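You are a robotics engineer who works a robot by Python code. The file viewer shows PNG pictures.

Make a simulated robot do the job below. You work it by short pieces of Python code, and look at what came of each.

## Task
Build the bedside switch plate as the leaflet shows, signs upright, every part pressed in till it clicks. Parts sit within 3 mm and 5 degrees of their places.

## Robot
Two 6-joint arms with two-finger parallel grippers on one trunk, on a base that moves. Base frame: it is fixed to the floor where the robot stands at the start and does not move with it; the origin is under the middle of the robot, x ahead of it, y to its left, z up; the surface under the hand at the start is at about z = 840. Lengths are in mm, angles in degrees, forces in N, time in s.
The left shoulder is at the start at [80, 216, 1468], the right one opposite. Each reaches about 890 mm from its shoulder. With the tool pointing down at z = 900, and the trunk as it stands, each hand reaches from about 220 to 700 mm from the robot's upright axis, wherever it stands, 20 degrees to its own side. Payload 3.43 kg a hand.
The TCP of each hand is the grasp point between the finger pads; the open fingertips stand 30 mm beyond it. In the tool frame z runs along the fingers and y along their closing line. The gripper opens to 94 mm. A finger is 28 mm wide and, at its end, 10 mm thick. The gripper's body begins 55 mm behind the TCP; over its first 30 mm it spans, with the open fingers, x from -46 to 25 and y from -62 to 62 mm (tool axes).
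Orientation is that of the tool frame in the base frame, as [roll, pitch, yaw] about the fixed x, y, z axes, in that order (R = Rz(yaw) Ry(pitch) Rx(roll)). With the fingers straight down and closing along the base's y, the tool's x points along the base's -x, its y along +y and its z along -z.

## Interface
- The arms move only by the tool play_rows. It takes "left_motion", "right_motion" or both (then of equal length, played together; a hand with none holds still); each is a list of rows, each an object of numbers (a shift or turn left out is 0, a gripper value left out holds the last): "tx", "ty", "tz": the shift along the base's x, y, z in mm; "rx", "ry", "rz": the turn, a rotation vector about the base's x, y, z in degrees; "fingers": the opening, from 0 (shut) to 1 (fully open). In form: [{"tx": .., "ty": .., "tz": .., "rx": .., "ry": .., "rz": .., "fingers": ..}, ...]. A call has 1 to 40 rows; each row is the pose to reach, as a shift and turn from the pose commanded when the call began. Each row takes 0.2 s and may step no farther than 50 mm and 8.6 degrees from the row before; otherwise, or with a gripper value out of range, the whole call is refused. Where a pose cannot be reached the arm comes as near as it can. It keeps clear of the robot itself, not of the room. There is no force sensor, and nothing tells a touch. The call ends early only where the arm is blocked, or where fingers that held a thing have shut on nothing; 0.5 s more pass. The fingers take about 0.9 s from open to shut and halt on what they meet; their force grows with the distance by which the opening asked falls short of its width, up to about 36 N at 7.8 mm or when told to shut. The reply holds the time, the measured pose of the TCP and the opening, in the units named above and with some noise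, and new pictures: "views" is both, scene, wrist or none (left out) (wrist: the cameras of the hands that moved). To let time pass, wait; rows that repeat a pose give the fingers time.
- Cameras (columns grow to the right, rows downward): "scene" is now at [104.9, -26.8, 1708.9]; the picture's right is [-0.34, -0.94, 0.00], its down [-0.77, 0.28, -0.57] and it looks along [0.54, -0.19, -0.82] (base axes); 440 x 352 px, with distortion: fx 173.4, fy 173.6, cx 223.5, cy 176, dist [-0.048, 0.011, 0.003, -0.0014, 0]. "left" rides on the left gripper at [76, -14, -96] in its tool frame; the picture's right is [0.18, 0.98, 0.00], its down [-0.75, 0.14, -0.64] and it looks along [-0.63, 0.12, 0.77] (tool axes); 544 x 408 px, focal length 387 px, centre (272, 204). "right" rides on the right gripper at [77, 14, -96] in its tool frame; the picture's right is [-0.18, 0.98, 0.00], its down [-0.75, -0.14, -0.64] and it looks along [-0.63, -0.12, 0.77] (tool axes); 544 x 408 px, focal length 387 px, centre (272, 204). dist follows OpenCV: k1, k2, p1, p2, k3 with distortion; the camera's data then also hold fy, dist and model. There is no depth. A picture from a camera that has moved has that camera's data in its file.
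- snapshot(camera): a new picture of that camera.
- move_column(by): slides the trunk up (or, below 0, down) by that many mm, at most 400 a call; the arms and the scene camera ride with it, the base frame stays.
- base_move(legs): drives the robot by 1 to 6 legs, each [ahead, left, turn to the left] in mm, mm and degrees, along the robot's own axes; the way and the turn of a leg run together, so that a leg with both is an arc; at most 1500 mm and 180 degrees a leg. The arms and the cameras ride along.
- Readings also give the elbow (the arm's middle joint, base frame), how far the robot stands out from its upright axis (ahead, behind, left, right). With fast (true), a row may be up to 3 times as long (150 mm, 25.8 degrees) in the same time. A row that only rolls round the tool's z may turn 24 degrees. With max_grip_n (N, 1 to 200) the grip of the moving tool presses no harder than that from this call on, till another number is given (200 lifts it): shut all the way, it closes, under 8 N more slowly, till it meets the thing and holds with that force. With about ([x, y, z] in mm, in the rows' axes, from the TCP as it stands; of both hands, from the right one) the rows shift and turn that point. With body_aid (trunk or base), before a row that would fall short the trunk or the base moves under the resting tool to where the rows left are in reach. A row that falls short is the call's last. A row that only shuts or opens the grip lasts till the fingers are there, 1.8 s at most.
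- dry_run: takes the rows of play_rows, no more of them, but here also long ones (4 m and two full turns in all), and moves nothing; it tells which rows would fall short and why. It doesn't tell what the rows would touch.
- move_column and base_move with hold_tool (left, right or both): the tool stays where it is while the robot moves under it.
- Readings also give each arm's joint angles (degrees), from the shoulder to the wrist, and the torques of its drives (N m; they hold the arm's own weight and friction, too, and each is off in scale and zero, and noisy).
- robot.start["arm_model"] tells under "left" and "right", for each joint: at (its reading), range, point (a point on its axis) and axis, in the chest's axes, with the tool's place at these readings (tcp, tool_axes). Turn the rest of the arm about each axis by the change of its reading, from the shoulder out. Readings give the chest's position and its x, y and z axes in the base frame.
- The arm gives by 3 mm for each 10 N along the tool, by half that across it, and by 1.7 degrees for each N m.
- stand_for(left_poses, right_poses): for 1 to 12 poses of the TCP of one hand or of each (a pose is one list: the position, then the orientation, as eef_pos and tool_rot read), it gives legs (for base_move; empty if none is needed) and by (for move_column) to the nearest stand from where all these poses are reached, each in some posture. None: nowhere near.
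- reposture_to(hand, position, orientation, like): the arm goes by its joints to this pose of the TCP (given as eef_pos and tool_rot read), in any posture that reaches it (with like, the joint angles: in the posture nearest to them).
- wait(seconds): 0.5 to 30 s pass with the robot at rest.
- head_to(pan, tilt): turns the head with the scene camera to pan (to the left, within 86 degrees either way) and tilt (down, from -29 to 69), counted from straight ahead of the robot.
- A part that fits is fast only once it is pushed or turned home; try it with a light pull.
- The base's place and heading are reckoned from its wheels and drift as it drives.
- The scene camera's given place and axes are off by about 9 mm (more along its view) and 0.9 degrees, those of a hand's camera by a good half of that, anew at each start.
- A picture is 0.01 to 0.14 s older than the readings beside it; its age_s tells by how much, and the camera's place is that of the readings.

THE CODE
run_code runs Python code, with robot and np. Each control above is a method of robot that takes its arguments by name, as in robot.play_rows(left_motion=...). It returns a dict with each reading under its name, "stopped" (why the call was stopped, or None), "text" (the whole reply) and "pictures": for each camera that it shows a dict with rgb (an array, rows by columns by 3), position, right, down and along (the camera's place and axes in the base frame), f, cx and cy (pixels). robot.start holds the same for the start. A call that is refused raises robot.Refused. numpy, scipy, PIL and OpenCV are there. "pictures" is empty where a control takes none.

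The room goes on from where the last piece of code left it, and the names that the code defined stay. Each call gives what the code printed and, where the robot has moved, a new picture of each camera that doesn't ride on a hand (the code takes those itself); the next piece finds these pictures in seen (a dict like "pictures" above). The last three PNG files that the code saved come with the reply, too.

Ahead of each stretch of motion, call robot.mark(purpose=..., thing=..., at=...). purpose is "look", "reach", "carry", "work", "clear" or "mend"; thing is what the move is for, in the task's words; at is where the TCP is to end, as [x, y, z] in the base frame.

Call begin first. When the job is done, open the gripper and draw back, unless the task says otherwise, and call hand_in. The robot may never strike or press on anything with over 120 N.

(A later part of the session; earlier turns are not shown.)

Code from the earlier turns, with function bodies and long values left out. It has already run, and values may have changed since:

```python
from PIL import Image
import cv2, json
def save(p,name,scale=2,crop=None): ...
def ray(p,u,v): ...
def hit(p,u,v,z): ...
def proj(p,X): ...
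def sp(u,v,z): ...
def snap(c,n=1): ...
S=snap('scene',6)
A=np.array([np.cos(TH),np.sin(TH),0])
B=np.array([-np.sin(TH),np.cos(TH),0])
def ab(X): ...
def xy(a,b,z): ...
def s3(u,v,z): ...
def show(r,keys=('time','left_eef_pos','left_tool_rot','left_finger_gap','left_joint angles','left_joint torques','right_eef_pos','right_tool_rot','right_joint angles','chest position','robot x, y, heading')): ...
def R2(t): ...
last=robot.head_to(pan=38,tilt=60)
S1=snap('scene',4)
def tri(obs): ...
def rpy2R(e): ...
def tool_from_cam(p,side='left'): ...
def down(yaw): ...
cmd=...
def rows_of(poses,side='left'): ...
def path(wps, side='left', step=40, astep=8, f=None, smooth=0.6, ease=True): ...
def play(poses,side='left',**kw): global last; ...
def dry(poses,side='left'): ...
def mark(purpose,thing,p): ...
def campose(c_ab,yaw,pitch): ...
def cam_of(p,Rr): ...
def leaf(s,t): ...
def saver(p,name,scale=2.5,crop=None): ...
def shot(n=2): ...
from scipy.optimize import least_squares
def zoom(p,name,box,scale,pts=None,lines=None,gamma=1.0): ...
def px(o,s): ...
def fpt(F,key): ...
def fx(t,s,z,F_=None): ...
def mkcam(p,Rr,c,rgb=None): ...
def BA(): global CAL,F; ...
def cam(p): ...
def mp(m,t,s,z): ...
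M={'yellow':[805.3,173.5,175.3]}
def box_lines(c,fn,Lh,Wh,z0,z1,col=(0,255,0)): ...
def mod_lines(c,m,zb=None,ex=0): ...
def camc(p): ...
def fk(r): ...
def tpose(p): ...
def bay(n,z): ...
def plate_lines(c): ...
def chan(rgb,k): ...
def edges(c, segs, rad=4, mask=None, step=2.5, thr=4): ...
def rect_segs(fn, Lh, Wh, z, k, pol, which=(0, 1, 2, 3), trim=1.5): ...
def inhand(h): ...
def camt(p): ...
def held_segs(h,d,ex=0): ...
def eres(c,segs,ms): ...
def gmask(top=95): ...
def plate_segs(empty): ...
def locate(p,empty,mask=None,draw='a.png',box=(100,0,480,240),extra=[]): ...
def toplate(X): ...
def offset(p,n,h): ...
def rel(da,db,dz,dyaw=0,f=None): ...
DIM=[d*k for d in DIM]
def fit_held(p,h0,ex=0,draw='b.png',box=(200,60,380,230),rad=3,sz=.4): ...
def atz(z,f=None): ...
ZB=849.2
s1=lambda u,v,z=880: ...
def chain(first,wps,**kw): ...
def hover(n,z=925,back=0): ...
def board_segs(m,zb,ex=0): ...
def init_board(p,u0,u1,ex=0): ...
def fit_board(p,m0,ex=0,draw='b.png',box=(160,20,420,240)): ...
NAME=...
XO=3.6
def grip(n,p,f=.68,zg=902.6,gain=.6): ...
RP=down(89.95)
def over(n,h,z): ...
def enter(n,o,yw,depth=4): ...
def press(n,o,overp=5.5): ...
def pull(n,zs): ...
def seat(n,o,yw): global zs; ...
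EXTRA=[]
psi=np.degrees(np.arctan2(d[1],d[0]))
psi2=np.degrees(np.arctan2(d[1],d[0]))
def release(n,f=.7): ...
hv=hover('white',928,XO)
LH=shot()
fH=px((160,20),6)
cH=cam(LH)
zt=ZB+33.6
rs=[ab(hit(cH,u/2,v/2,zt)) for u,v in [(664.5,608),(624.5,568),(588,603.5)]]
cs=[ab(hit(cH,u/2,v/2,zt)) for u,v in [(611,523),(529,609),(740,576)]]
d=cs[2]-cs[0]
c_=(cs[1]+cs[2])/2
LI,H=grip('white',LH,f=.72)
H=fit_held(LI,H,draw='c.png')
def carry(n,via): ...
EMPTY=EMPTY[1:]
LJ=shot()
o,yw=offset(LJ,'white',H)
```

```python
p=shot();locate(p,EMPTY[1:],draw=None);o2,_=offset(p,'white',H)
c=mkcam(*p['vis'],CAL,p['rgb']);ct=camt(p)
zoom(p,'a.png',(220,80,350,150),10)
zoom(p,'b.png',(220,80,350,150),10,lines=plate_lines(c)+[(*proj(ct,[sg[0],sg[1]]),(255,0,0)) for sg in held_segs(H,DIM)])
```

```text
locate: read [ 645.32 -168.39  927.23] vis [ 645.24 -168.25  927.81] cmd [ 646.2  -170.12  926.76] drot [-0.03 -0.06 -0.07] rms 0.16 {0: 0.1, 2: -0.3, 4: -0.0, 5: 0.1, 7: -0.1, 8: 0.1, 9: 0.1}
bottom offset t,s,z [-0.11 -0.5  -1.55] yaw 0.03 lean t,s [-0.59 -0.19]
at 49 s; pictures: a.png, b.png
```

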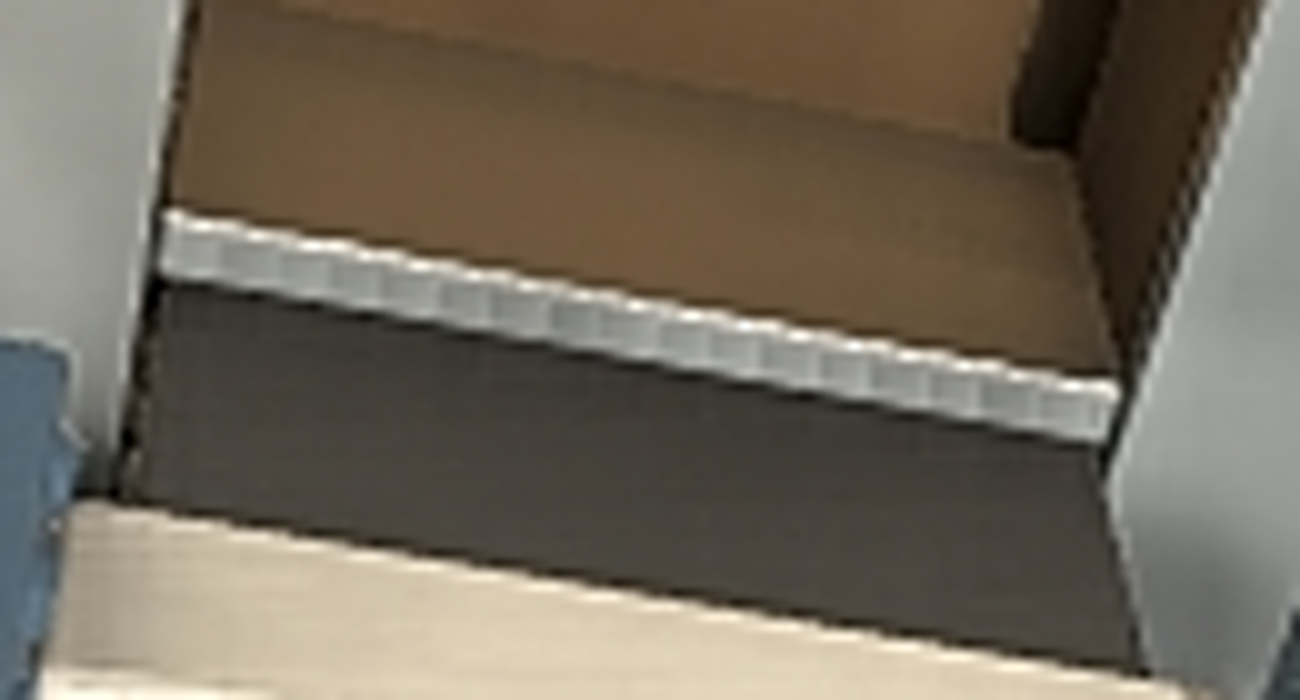

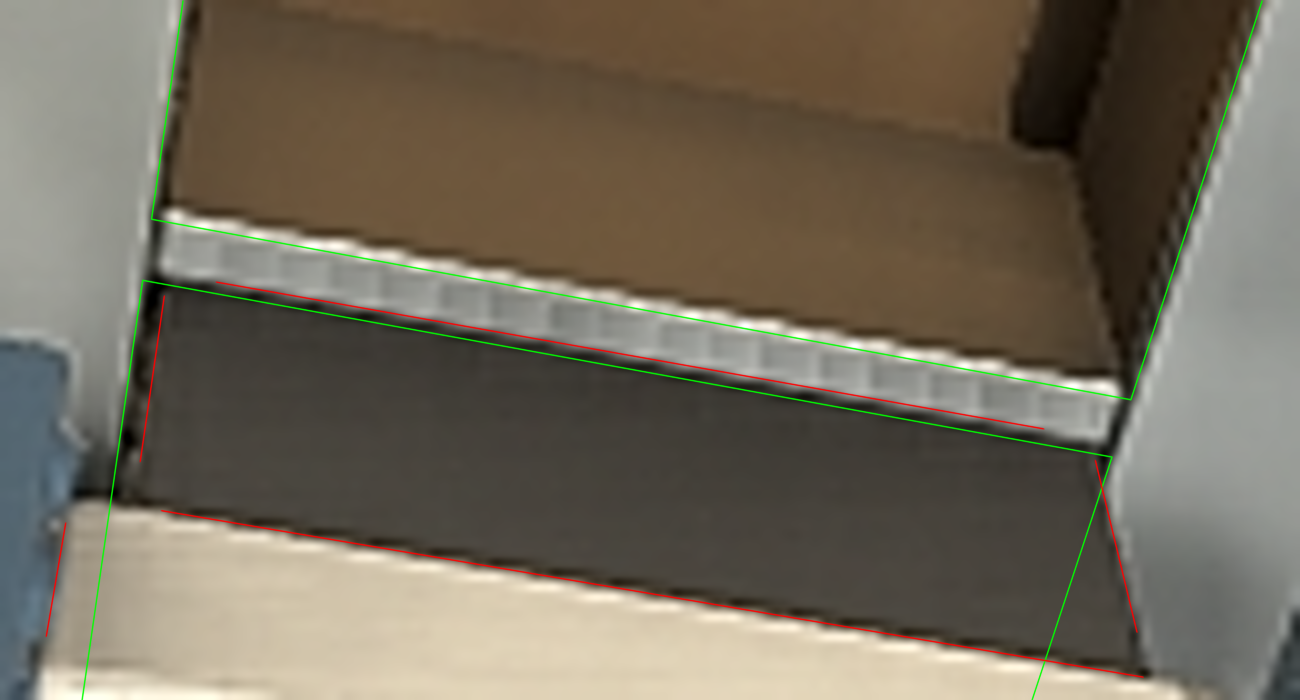

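```python
_gm=gmask
def gmask(top=135): return _gm(top)
locate(p,EMPTY[1:],draw=None);o2,_=offset(p,'white',H)
play([rel(.1,.9,.3),rel(.1,.9,-4.5)])
p=shot();locate(p,EMPTY[1:],box=(180,30,400,240));o2,_=offset(p,'white',H)
def finish(n,o2):
    global zs
    zs,o3=press(n,o2)
    if o3[2]>-21: print('not home');return
    o4=pull(n,zs);print('rise under pull',o4[2]-o3[2])
if o2[2]<-4: finish('white',o2)
```

```text
locate: read [ 645.32 -168.39  927.23] vis [ 645.24 -167.69  927.8 ] cmd [ 646.2  -170.12  926.76] drot [-0.02 -0.06 -0.08] rms 0.15 {0: 0.1, 2: -0.3, 4: -0.0, 5: 0.1, 7: -0.1, 9: 0.1, 10: -0.0}
bottom offset t,s,z [-0.12  0.06 -1.55] yaw 0.02 lean t,s [-0.59 -0.2 ]
t 49.8 tcp(ab) [ 645.  -167.4  923.4] err [-1.3  1.8  1.1] rot err [-0.  -0.3 -0.1] gap 43.9 chest z 1468.0 
  q [-15.5, 15.8, 0.0, 80.7, -0.2, -96.3, 130.7] tau [-2.34, 13.02, -0.22, 8.13, 0.59, 0.16, 0.13]
locate: read [ 644.95 -167.53  923.43] vis [ 645.34 -167.37  923.08] cmd [ 646.3  -169.22  922.26] drot [ 0.01 -0.03 -0.05] rms 0.21 {0: 0.1, 2: -0.3, 4: 0.0, 5: 0.1, 7: -0.1, 8: -1.7, 9: 0.2, 10: -0.1}
bottom offset t,s,z [ 0.11  0.25 -6.28] yaw 0.08 lean t,s [-0.74 -0.06]
t 50.7 tcp(ab) [ 645.7 -167.8  908. ] err [-0.6  1.5  6.8] rot err [ 0.1 -0.  -0. ] gap 43.9 chest z 1469.2 
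  q [-15.5, 16.3, 0.0, 77.1, -0.2, -93.4, 130.6] tau [-1.11, 8.83, -0.23, 3.51, 0.51, 1.12, 0.04]
locate: read [ 645.48 -168.04  907.99] vis [ 645.32 -167.84  907.84] cmd [ 646.3  -169.22  901.24] drot [ 0.17 -0.29 -0.01] rms 0.37 {0: 0.3, 2: -0.2, 4: 0.0, 5: 0.2, 7: -0.2, 8: -0.5, 9: 0.3, 10: -0.9, 14: 0.5}
bottom offset t,s,z [  0.16   0.01 -21.51] yaw 0.13 lean t,s [-0.82 -0.3 ]
t 51.3 tcp(ab) [ 645.7 -167.8  908. ] err [-0.6  1.5 -1.3] rot err [ 0.1  0.1 -0. ] gap 43.9 chest z 1467.8 
  q [-15.5, 16.0, 0.0, 77.7, -0.1, -93.8, 130.7] tau [-1.8, 14.75, -0.19, 9.04, 0.61, 0.46, 0.05]
locate: read [ 645.72 -167.92  907.96] vis [ 645.48 -167.8   907.75] cmd [ 646.3  -169.22  909.34] drot [ 0.11 -0.19 -0.04] rms 0.37 {0: 0.3, 2: -0.2, 4: 0.0, 5: 0.2, 7: -0.2, 8: -0.5, 9: 0.3, 10: -0.9, 14: 0.5}
bottom offset t,s,z [  0.12   0.   -21.6 ] yaw 0.12 lean t,s [-0.6  -0.25]
rise under pull -0.08966126603274915
at 51 s; pictures: scene, a.png, b.png, c.png
```

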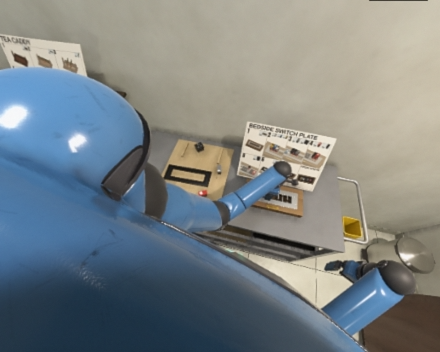

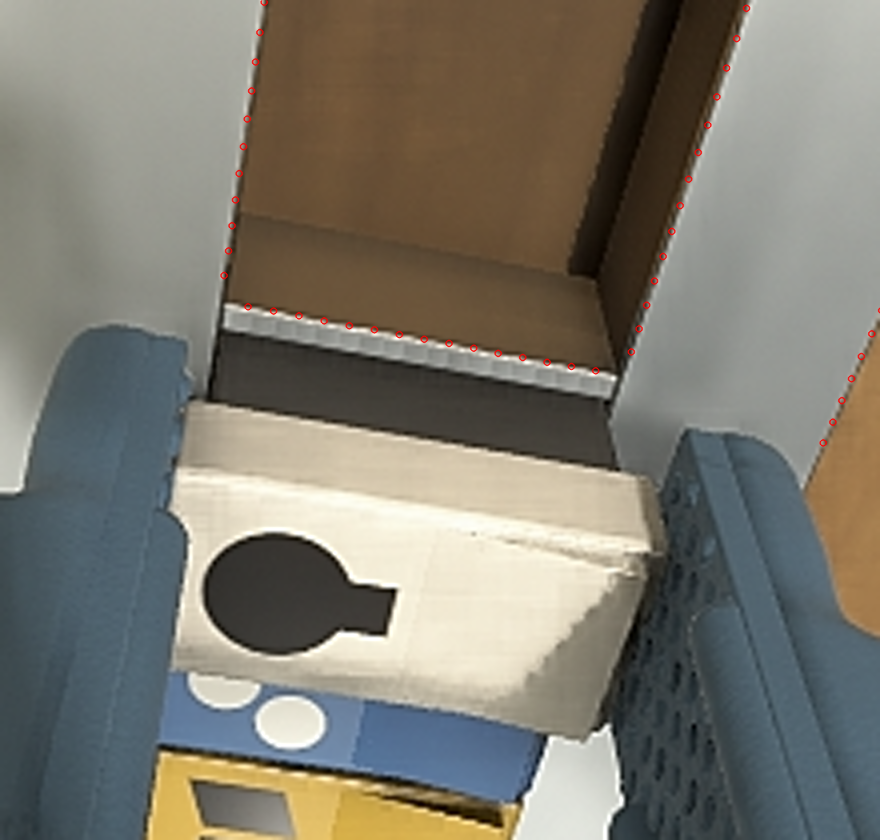

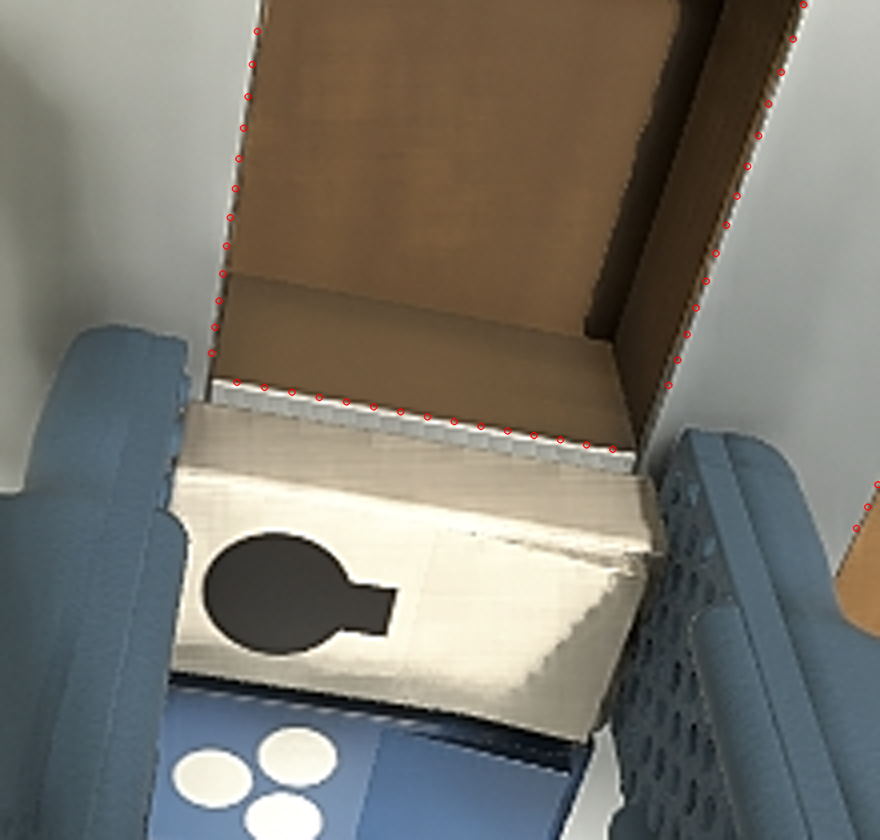

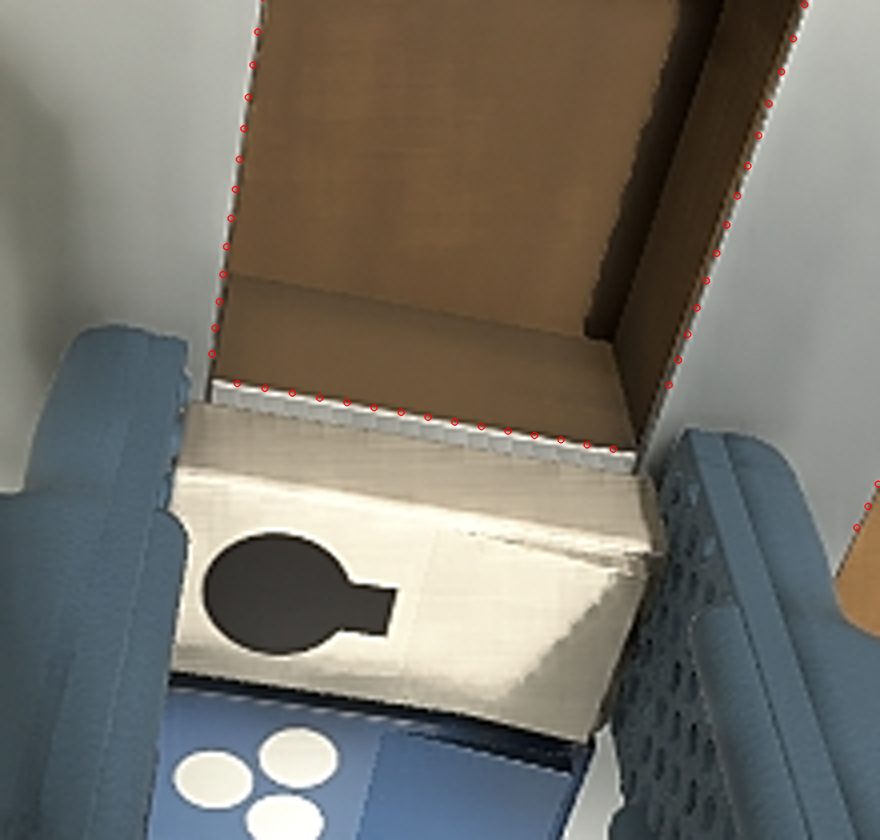

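```python
play([rel(0,.6,1.3)])
p=shot();locate(p,EMPTY[1:],box=(180,30,400,240));o2,_=offset(p,'white',H)
zs=907.5
hv=hover('socket',928);print(ab(hv[0]))
dry([atz(950),(xy(760,120,965),down(115),None),(*hv,None),(*hover('socket',901),None)])
```

```text
t 51.9 tcp(ab) [ 645.8 -167.7  908. ] err [-0.5  0.9 -2.6] rot err [ 0.   0.1 -0. ] gap 43.9 chest z 1467.7 
  q [-15.4, 15.9, 0.0, 77.8, -0.1, -93.8, 130.6] tau [-0.82, 16.19, -0.34, 9.69, 0.26, 0.11, 0.05]
locate: read [ 645.78 -167.86  907.91] vis [ 645.51 -167.72  907.79] cmd [ 646.3  -168.62  910.64] drot [ 0.08 -0.16 -0.05] rms 0.37 {0: 0.3, 2: -0.2, 4: 0.0, 5: 0.2, 7: -0.2, 8: -0.5, 9: 0.3, 10: -0.8, 14: 0.6}
bottom offset t,s,z [  0.11   0.02 -21.56] yaw 0.11 lean t,s [-0.56 -0.17]
[864.3 265.8 928. ]
every row is in reach
at 52 s; pictures: scene, a.png
```

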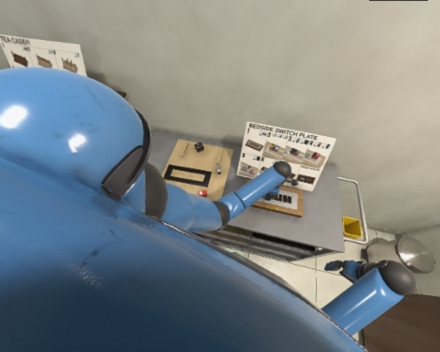

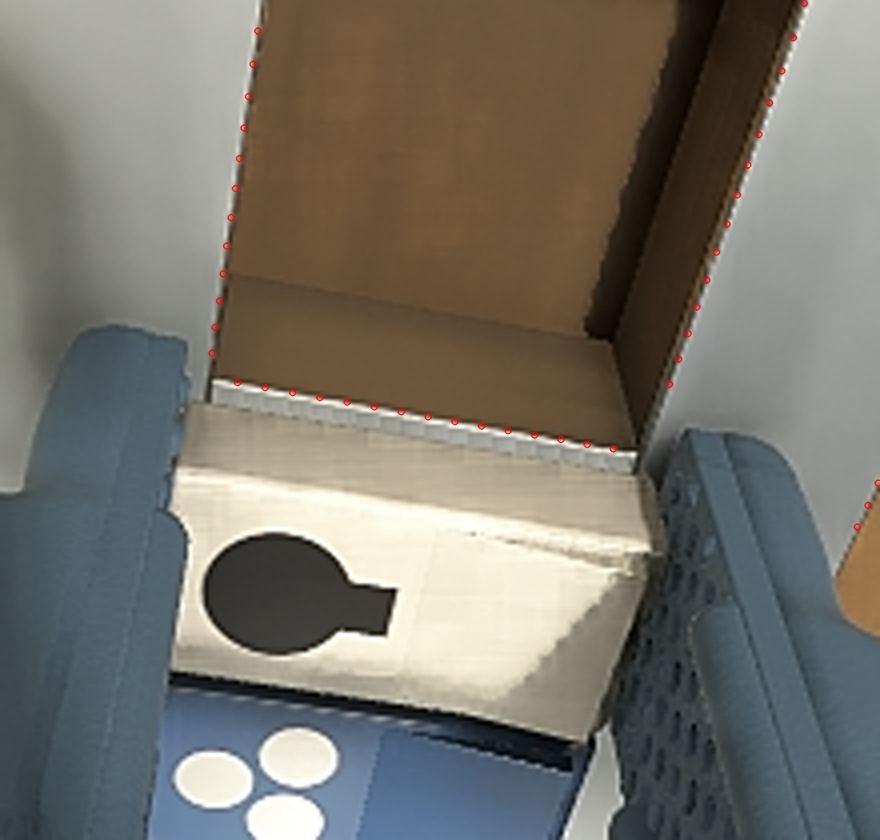

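```python
release('white',.72)
mark('reach','socket',mp(M['socket'],0,0,902))
play(path([atz(950)[:2],(xy(715,90,965),down(112)),(hv[0]+xy(-20,-25,28),down(M['socket'][2]+88)),hv],f=.72,step=45,astep=8.4))
LK=shot();zoom(LK,'a.png',(160,20,420,240),5)
```

```text
t 52.9 tcp(ab) [ 645.7 -168.3  908. ] err [-0.6  0.3  0.2] rot err [ 0.   0.1 -0. ] gap 67.6 chest z 1467.7 
  q [-15.5, 16.1, 0.0, 77.6, 0.0, -93.7, 130.7] tau [-1.1, 13.3, -0.31, 8.5, 0.2, -0.03, 0.13]
t 56.4 tcp(ab) [861.8 266.  928.3] err [-2.5  0.3  0.3] rot err [ 0.1  0.1 -0.1] gap 67.6 chest z 1467.8 
  q [39.0, 42.4, 0.0, 37.5, -0.1, -80.0, 120.7] tau [-0.58, 20.38, -0.47, 7.53, 0.14, 0.06, 0.02]
at 56 s; pictures: scene, a.png
```

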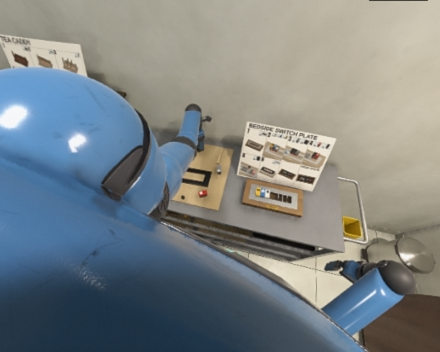

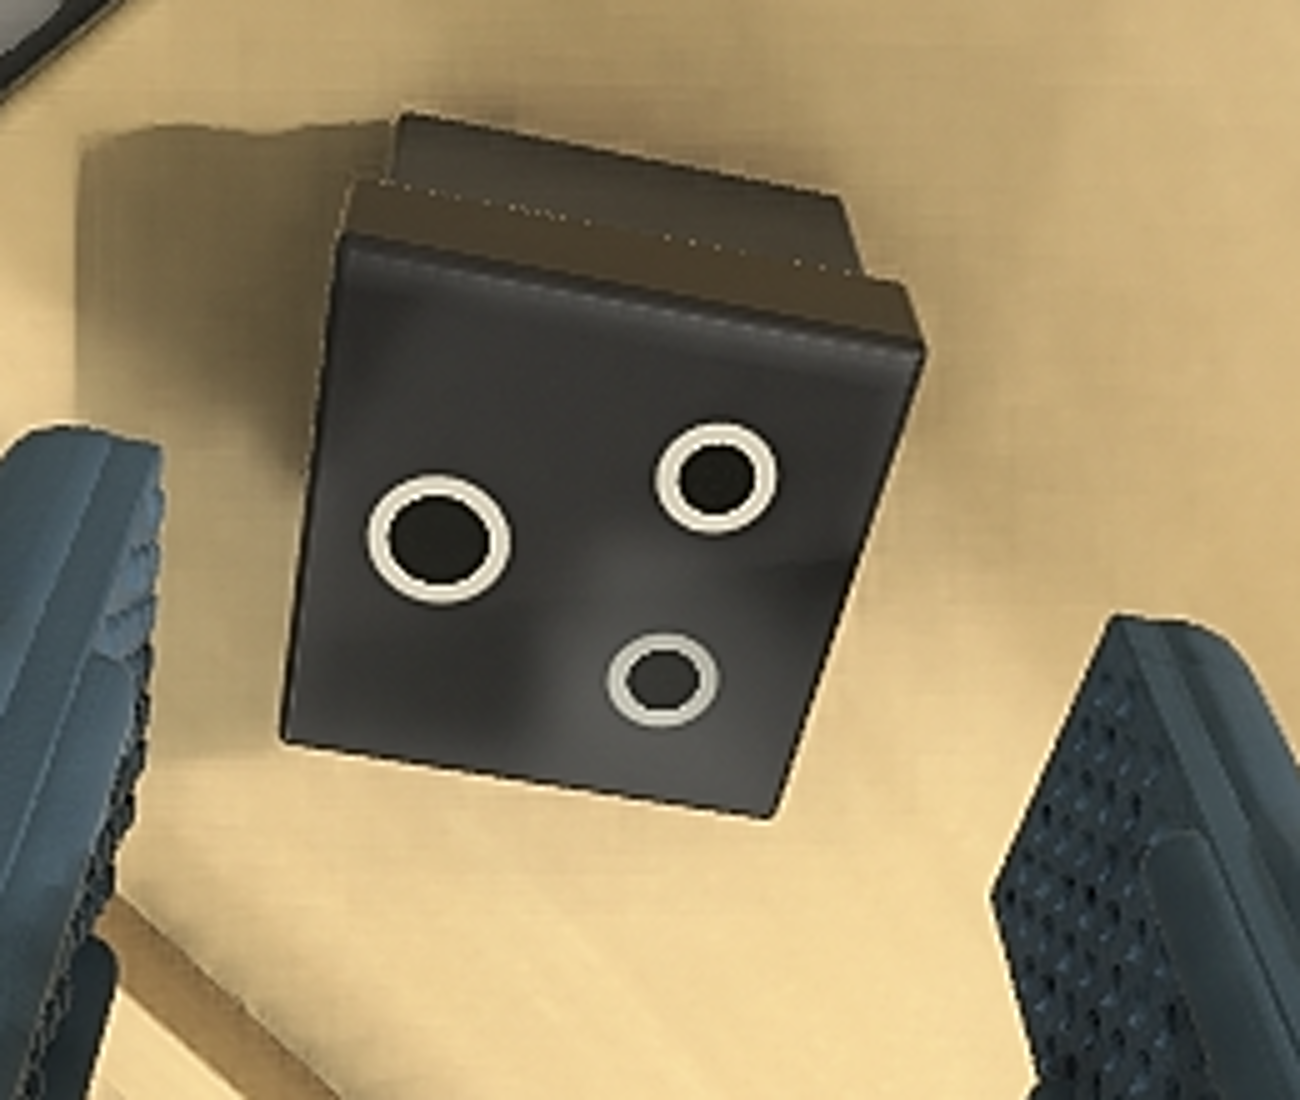

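```python
fK=px((160,20),5);c=cam(LK);m0=init_board(LK,fK(400,110),fK(840,195),ex=11.5)
x=np.r_[m0,ZB,11.5]
for it in range(3):
    ms=edges(c,board_segs(x[:3],x[3],x[4]),rad=2.5 if it==0 else 1.8,step=1.5)
    s=least_squares(lambda x:np.r_[eres(c,board_segs(x[:3],x[3],x[4]),ms)/.7,(x[3]-850)/1],x,loss='soft_l1');x=s.x
e=eres(c,board_segs(x[:3],x[3],x[4]),ms);ids=np.array([m[0] for m in ms])
print(x.round(2).tolist(),{int(i):float(e[ids==i].mean().round(1)) for i in set(ids)})
EX=x[4];M['socket']=list(x[:3]);ZB=849.8
LL,H=grip('socket',LK,f=.72,zg=903);H=fit_held(LL,H,ex=EX,draw='c.png',box=(190,50,390,260))
```

```text
edge len 39.15
[865.41, 266.13, 44.13, 851.34, 11.13] {0: 0.5, 1: -0.4, 2: -0.4, 3: -0.3, 4: -0.0, 5: -0.4, 6: -0.8, 7: 0.2, 8: 0.1}
t 58.5 tcp(ab) [864.5 265.9 902.7] err [-2.7 -0.2 -0. ] rot err [ 0.1  0.2 -0.2] gap 43.8 chest z 1468.5 
  q [39.0, 52.0, 0.0, 13.4, -0.2, -65.4, 120.7] tau [-1.2, 20.81, -0.22, 7.13, 0.21, 0.0, 0.1]
expected in hand [ 0.6  0.5 52.9  0.5  0.2  0.3]
held [-0.13, -0.38, 52.3, 0.43, 0.87, 0.29] 86 0.33
at 59 s; pictures: scene, c.png
```

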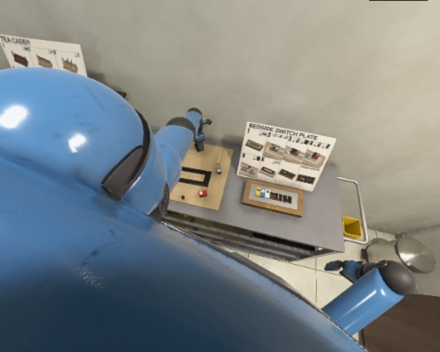

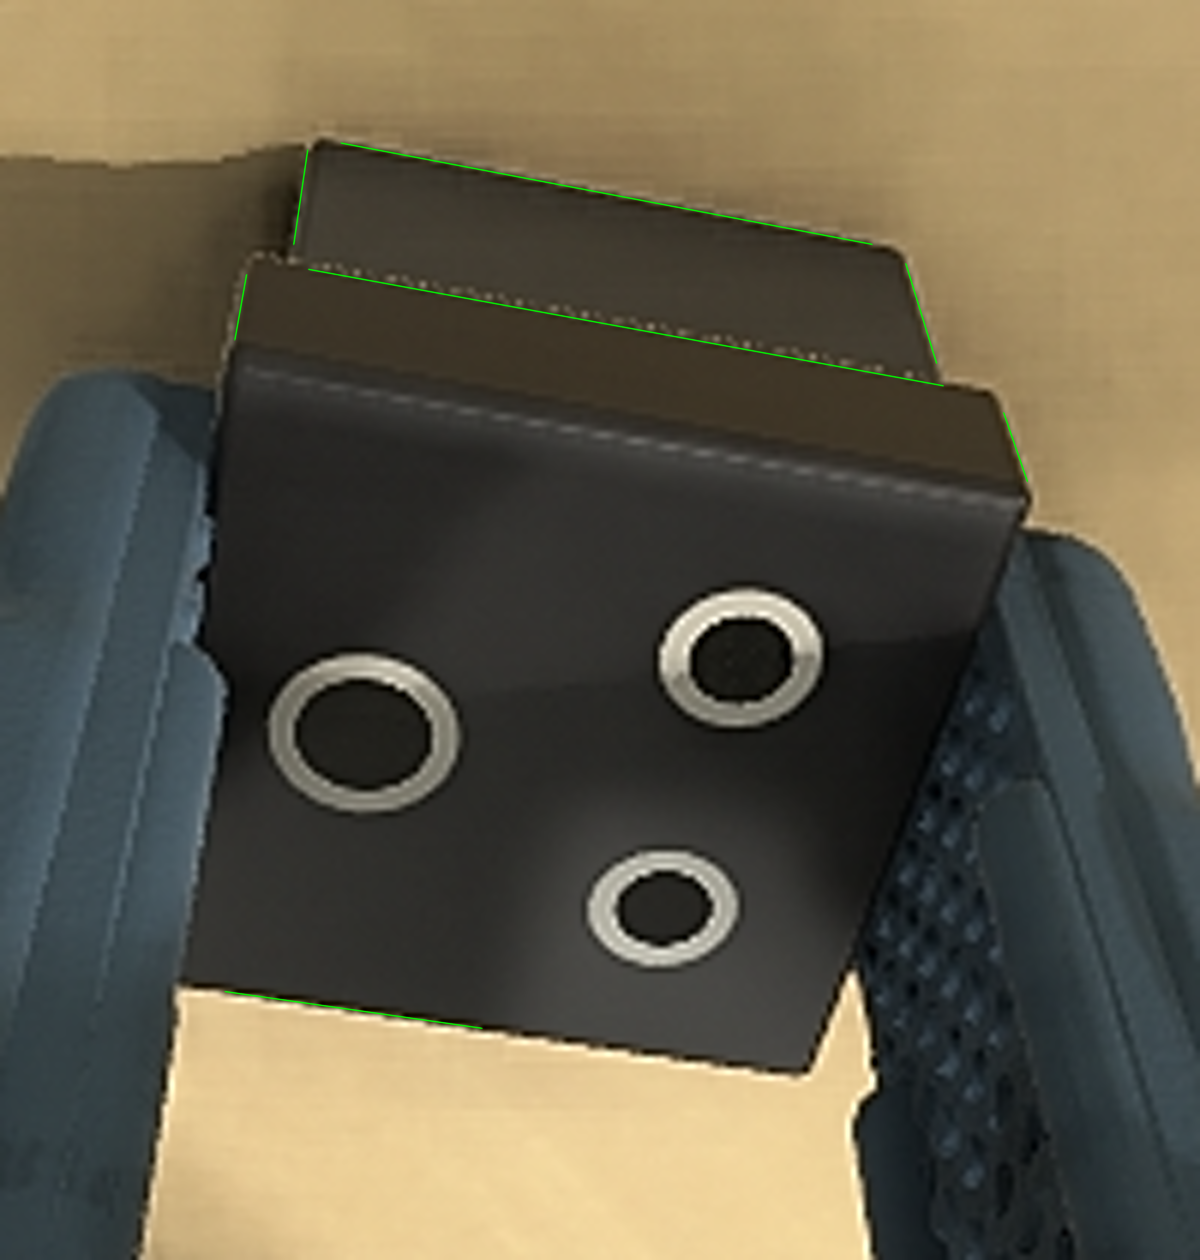

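```python
fL=px((190,50),6);ct=camt(LL)
def rs_(x):
    h=[x[0],x[1],x[2],.48,x[4],x[5]];sg=held_segs(h,DIM,x[3]);fn=inhand(h);Lc,Wc,Lb,Wb,hb,hc=DIM
    return np.r_[eres(ct,sg,ms)/.7,(proj(ct,[fn(Lc,-Wc-x[3],hb),fn(-Lc,-Wc-x[3],hb),fn(-Lc,Wc+x[3],hb+hc),fn(-Lc,-Wc-x[3],hb+hc)])-[fL(247,251),fL(998,391),fL(811,1078),fL(1032,497)]).ravel()/.3,(x[4]-.2)/.2,(x[5]-.28)/.15,(x[2]-52.9)/.7]
ms=[m for m in edges(ct,held_segs(H,DIM,EX),rad=2,step=1.5) if m[0]!=3]
s=least_squares(rs_,[0,-.2,52.5,11.2,.2,.3],loss='soft_l1');x=s.x;print(x.round(2).tolist(),s.fun[-11:])
H=np.array([x[0],x[1],x[2],.48,x[4],x[5]]);EX=x[3]
mark('carry','socket',over('socket',H,-21.8));n='socket'
play(path([(cmd['left'][0]+xy(-5,-2,45),cmd['left'][1]),(xy(715,90,970),down(112)),(over(n,H,36),RP),(over(n,H,24),RP)],step=42,astep=8.4,smooth=.4)+[(over(n,H,12),RP,None),(over(n,H,4.5),RP,None)])
EMPTY=EMPTY[1:];print(EMPTY)
LM=shot();locate(LM,EMPTY[1:]);o,yw=offset(LM,'socket',H)
```

```text
[-0.31, -0.49, 52.33, 11.27, 0.36, 0.32] [ 1.   1.6 -0.7  0.2 -4.1 -1.   0.8 -1.7  0.8  0.3 -0.8]
t 62.5 tcp(ab) [ 644.8 -199.4  934.1] err [-0.6  0.2  0.8] rot err [0.  0.2 0. ] gap 43.8 chest z 1468.8 
  q [-18.2, 19.4, 0.0, 77.2, 0.1, -96.7, 133.5] tau [-1.32, 15.33, -0.24, 8.29, 0.17, -0.08, 0.12]
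['socket', 'dimmer', 'blank', 'red']
locate: read [ 644.6  -198.95  934.02] vis [ 644.39 -198.22  933.02] cmd [ 645.41 -199.64  933.25] drot [ 0.03 -0.06 -0.03] rms 0.21 {0: 0.0, 2: -0.2, 4: 0.0, 5: 0.1, 7: -0.2, 8: -0.3, 9: 0.2, 10: -0.4, 13: 0.2, 14: 0.3}
bottom offset t,s,z [-0.71  0.35  5.07] yaw 0.11 lean t,s [-0.38  0.31]
at 62 s; pictures: scene, a.png
```

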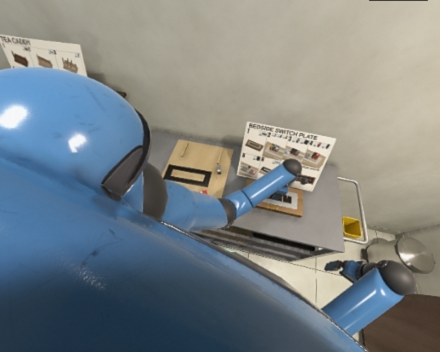

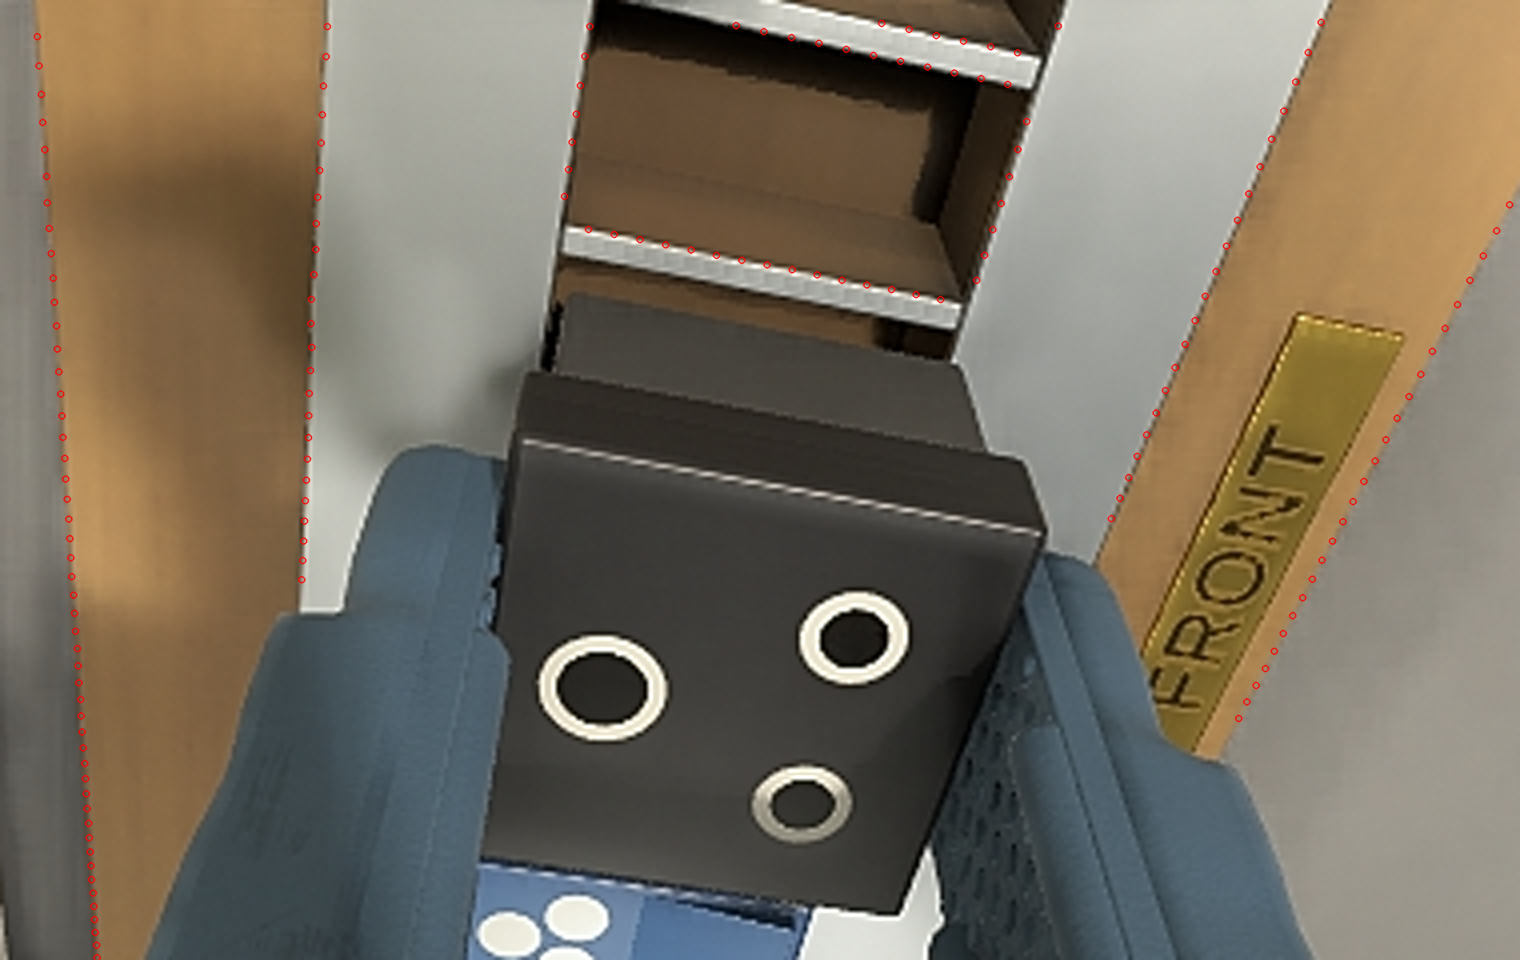

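```python
def pull(n,zs):
    play([atz(zs-1),atz(zs+3)])
    p=shot();locate(p,EMPTY[1:],draw='c.png',box=(180,30,400,260),extra=EXTRA);o2,_=offset(p,n,H)
    return o2
def seat(n,o,yw):
    o2=enter(n,o,yw,depth=4.5)
    if o2[2]>-2.8: print('did not enter');return
    finish(n,o2)
seat('socket',o-np.array([.15,.05,0]),0)
```

```text
t 63.6 tcp(ab) [ 645.8 -200.   922.8] err [-0.4 -0.1 -0.9] rot err [0.  0.2 0. ] gap 43.8 chest z 1468.8 
  q [-18.2, 19.7, 0.0, 75.1, 0.1, -94.9, 133.5] tau [-0.92, 15.25, -0.34, 8.37, 0.24, 0.07, 0.13]
locate: read [ 645.73 -199.54  923.73] vis [ 645.25 -198.85  923.63] cmd [ 646.26 -199.94  923.69] drot [ 0.04 -0.06 -0.09] rms 0.23 {0: 0.1, 2: -0.2, 4: 0.0, 5: 0.1, 7: -0.2, 8: -0.2, 9: 0.2, 10: -0.5, 13: 0.2, 14: 0.3}
bottom offset t,s,z [ 0.15 -0.26 -4.33] yaw 0.05 lean t,s [-0.37  0.3 ]
t 64.5 tcp(ab) [ 644.6 -198.5  907. ] err [-1.7  1.4  6.3] rot err [ 0.1 -0.1  0.1] gap 43.8 chest z 1469.3 
  q [-18.3, 19.9, 0.0, 71.6, -0.1, -91.6, 133.6] tau [-1.9, 9.28, -0.36, 3.51, 0.54, 0.48, 0.09]
locate: read [ 645.49 -199.56  907.5 ] vis [ 645.17 -199.11  907.46] cmd [ 646.26 -199.94  900.71] drot [-0.04 -0.18 -0.08] rms 0.28 {0: 0.3, 2: -0.2, 4: -0.0, 5: 0.1, 7: -0.2, 8: -0.1, 9: 0.3, 10: -0.6, 13: 0.3, 14: 0.2}
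bottom offset t,s,z [  0.4   -0.52 -20.49] yaw 0.11 lean t,s [-0.73  0.29]
not home
at 65 s; pictures: scene, a.png, b.png
```

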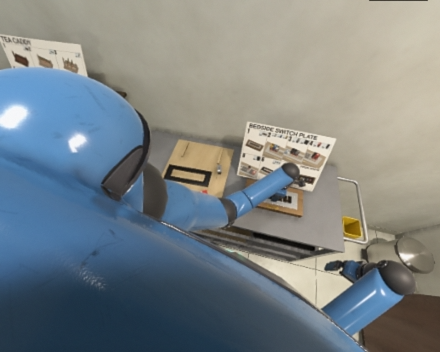

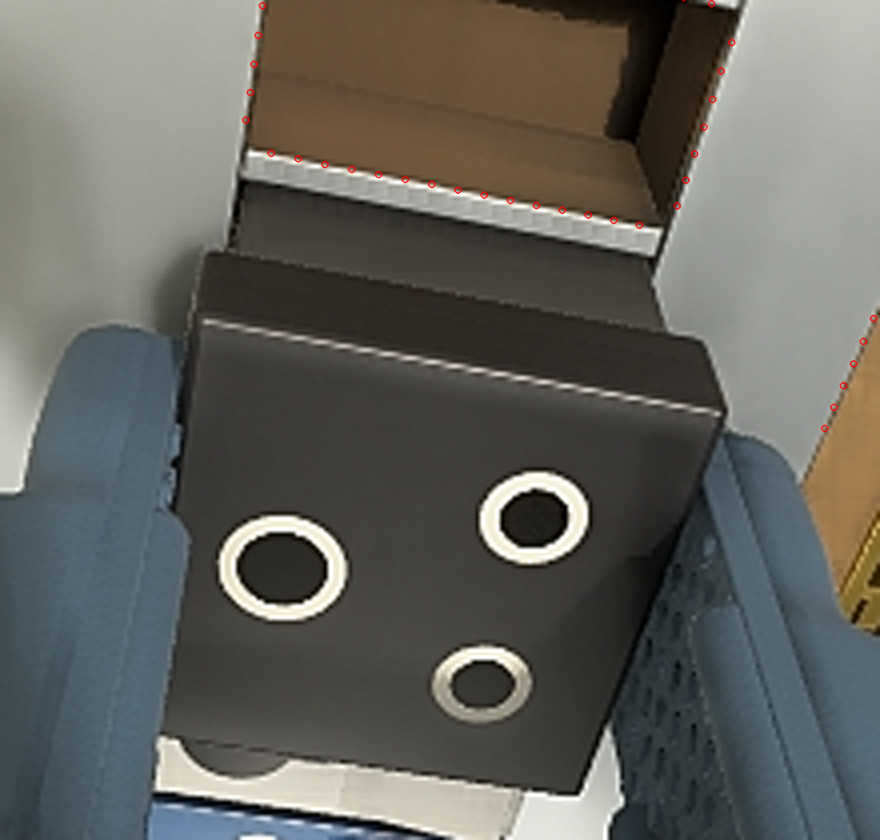

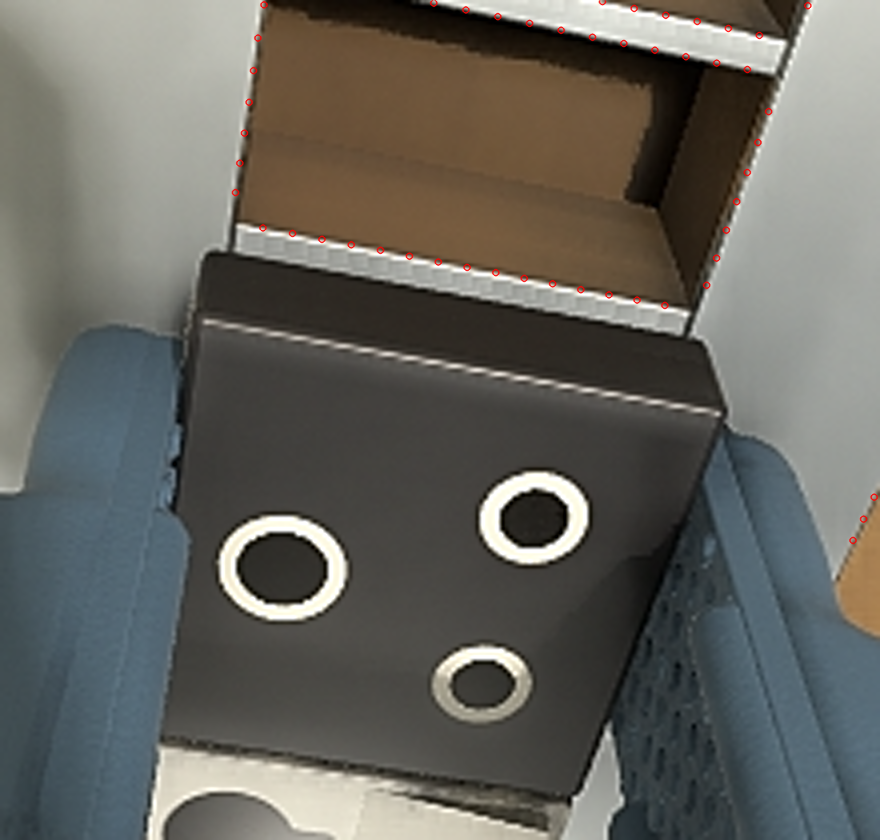

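```python
play([rel(0,.2,-3.3)])
p=shot();locate(p,EMPTY[1:],draw='b.png',box=(180,30,400,260));o3,_=offset(p,'socket',H)
zs=p['vis'][0][2]
o4=pull('socket',zs)
```

```text
t 65.0 tcp(ab) [ 644.6 -198.6  906.9] err [-1.7  1.1  9.5] rot err [ 0.1 -0.1  0.1] gap 43.8 chest z 1468.1 
  q [-18.2, 20.3, 0.0, 71.0, -0.1, -91.3, 133.6] tau [-1.22, 6.63, -0.21, 1.31, 0.5, 0.81, 0.03]
locate: read [ 645.36 -199.37  907.25] vis [ 645.2  -199.21  907.17] cmd [ 646.26 -199.74  897.41] drot [ 0.09 -0.1  -0.08] rms 0.29 {0: 0.3, 2: -0.2, 4: -0.0, 5: 0.1, 7: -0.3, 8: -0.1, 9: 0.4, 10: -0.6, 13: 0.3, 14: 0.2}
bottom offset t,s,z [  0.41  -0.52 -20.78] yaw 0.13 lean t,s [-0.71  0.19]
t 65.7 tcp(ab) [ 644.8 -198.6  907.1] err [-1.5  1.2 -3.1] rot err [-0.1  0.1  0. ] gap 43.8 chest z 1467.5 
  q [-18.2, 19.6, 0.0, 72.4, 0.1, -92.0, 133.5] tau [-0.08, 15.8, -0.51, 9.58, 0.03, -0.54, 0.0]
locate: read [ 645.65 -198.69  907.56] vis [ 645.35 -199.17  907.23] cmd [ 646.26 -199.74  910.17] drot [ 0.13 -0.13 -0.03] rms 0.29 {0: 0.3, 2: -0.2, 4: -0.0, 5: 0.1, 7: -0.2, 8: -0.2, 9: 0.4, 10: -0.6, 13: 0.3, 14: 0.2}
bottom offset t,s,z [  0.39  -0.54 -20.72] yaw 0.1 lean t,s [-0.53  0.26]
at 66 s; pictures: scene, b.png, c.png
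```

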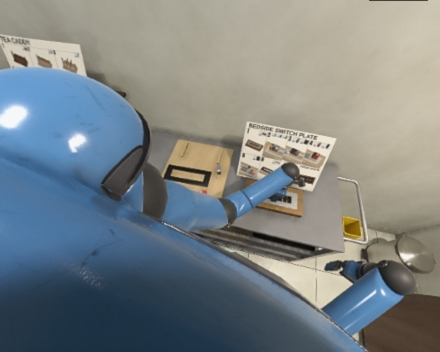

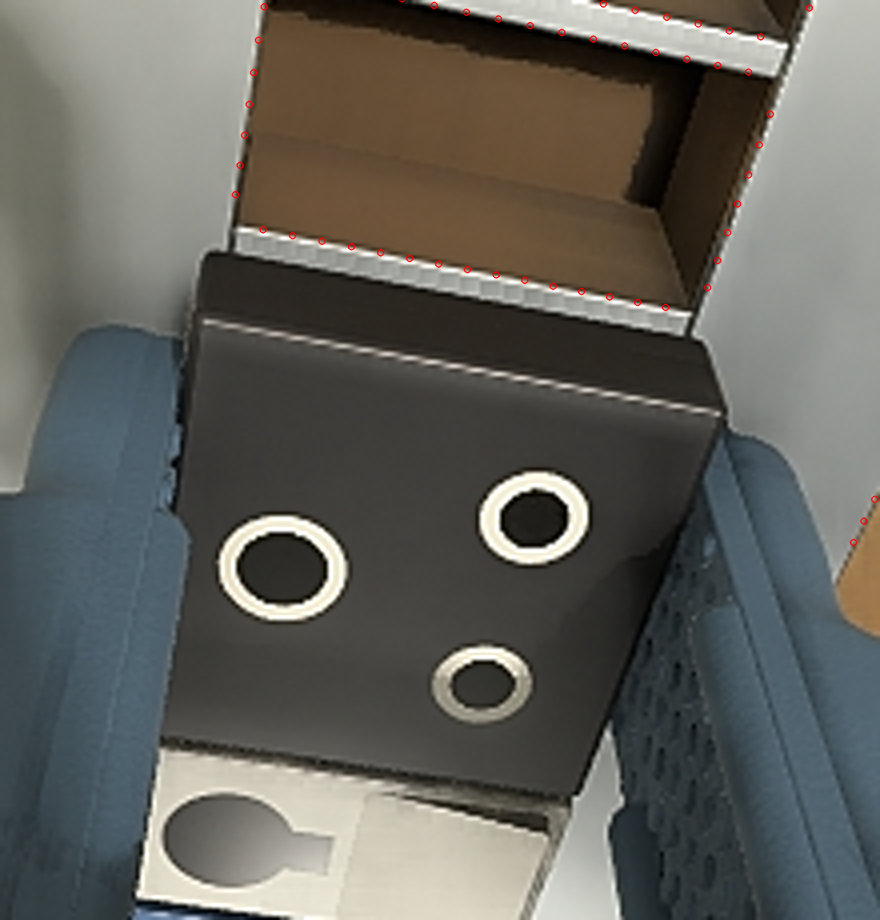

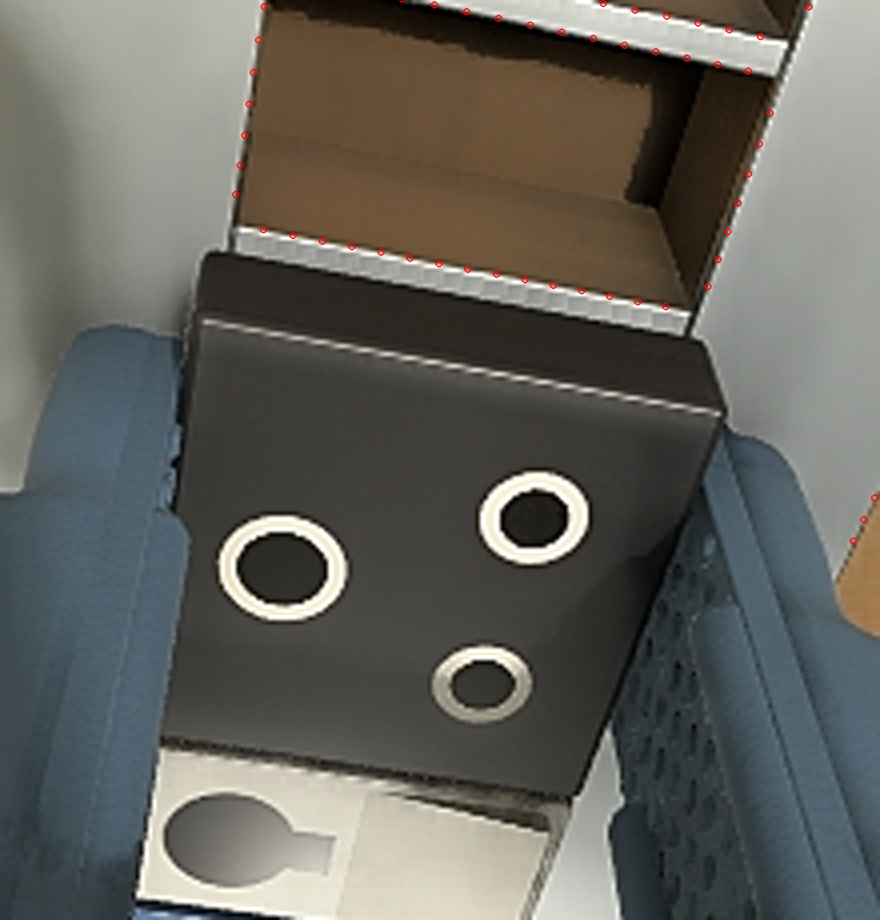

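```python
release('socket',.72);ZB=849.3
S2=snap('scene',6)
def ortho(p,a0,a1,b0,b1,z,s=3,name='a.png',half=0.):
    aa,bb=np.meshgrid(np.arange(a1,a0,-1/s),np.arange(b1,b0,-1/s),indexing='ij')
    X=aa[...,None]*A+bb[...,None]*B+[0,0,z];q=(proj(p,X.reshape(-1,3))-half).reshape(*aa.shape,2).astype(np.float32)
    im=cv2.remap(p['rgb'],q[...,0],q[...,1],cv2.INTER_CUBIC)
    if name: Image.fromarray(im).save(name)
    return im
Image.fromarray(np.hstack([ortho(p,690,800,70,160,882,5,None) for p in (S,S1,S2)])).save('a.png')
ortho(S2,490,800,60,450,882,3,'b.png')
print(ab(hit(cH,21/2,326/2,ZB)),ab(hit(cH,0,307/2,ZB)))
```

```text
t 66.6 tcp(ab) [ 646.5 -197.6  907.3] err [ 0.2  2.1 -0.2] rot err [-0.2  0.1  0. ] gap 68.2 chest z 1467.9 
  q [-18.1, 19.7, 0.0, 72.1, 0.1, -91.8, 133.5] tau [-1.38, 14.97, -0.41, 7.75, 0.23, 0.04, 0.09]
[754.  124.9 849.3] [747.5 123.6 849.3]
at 67 s; pictures: scene, a.png, b.png
```

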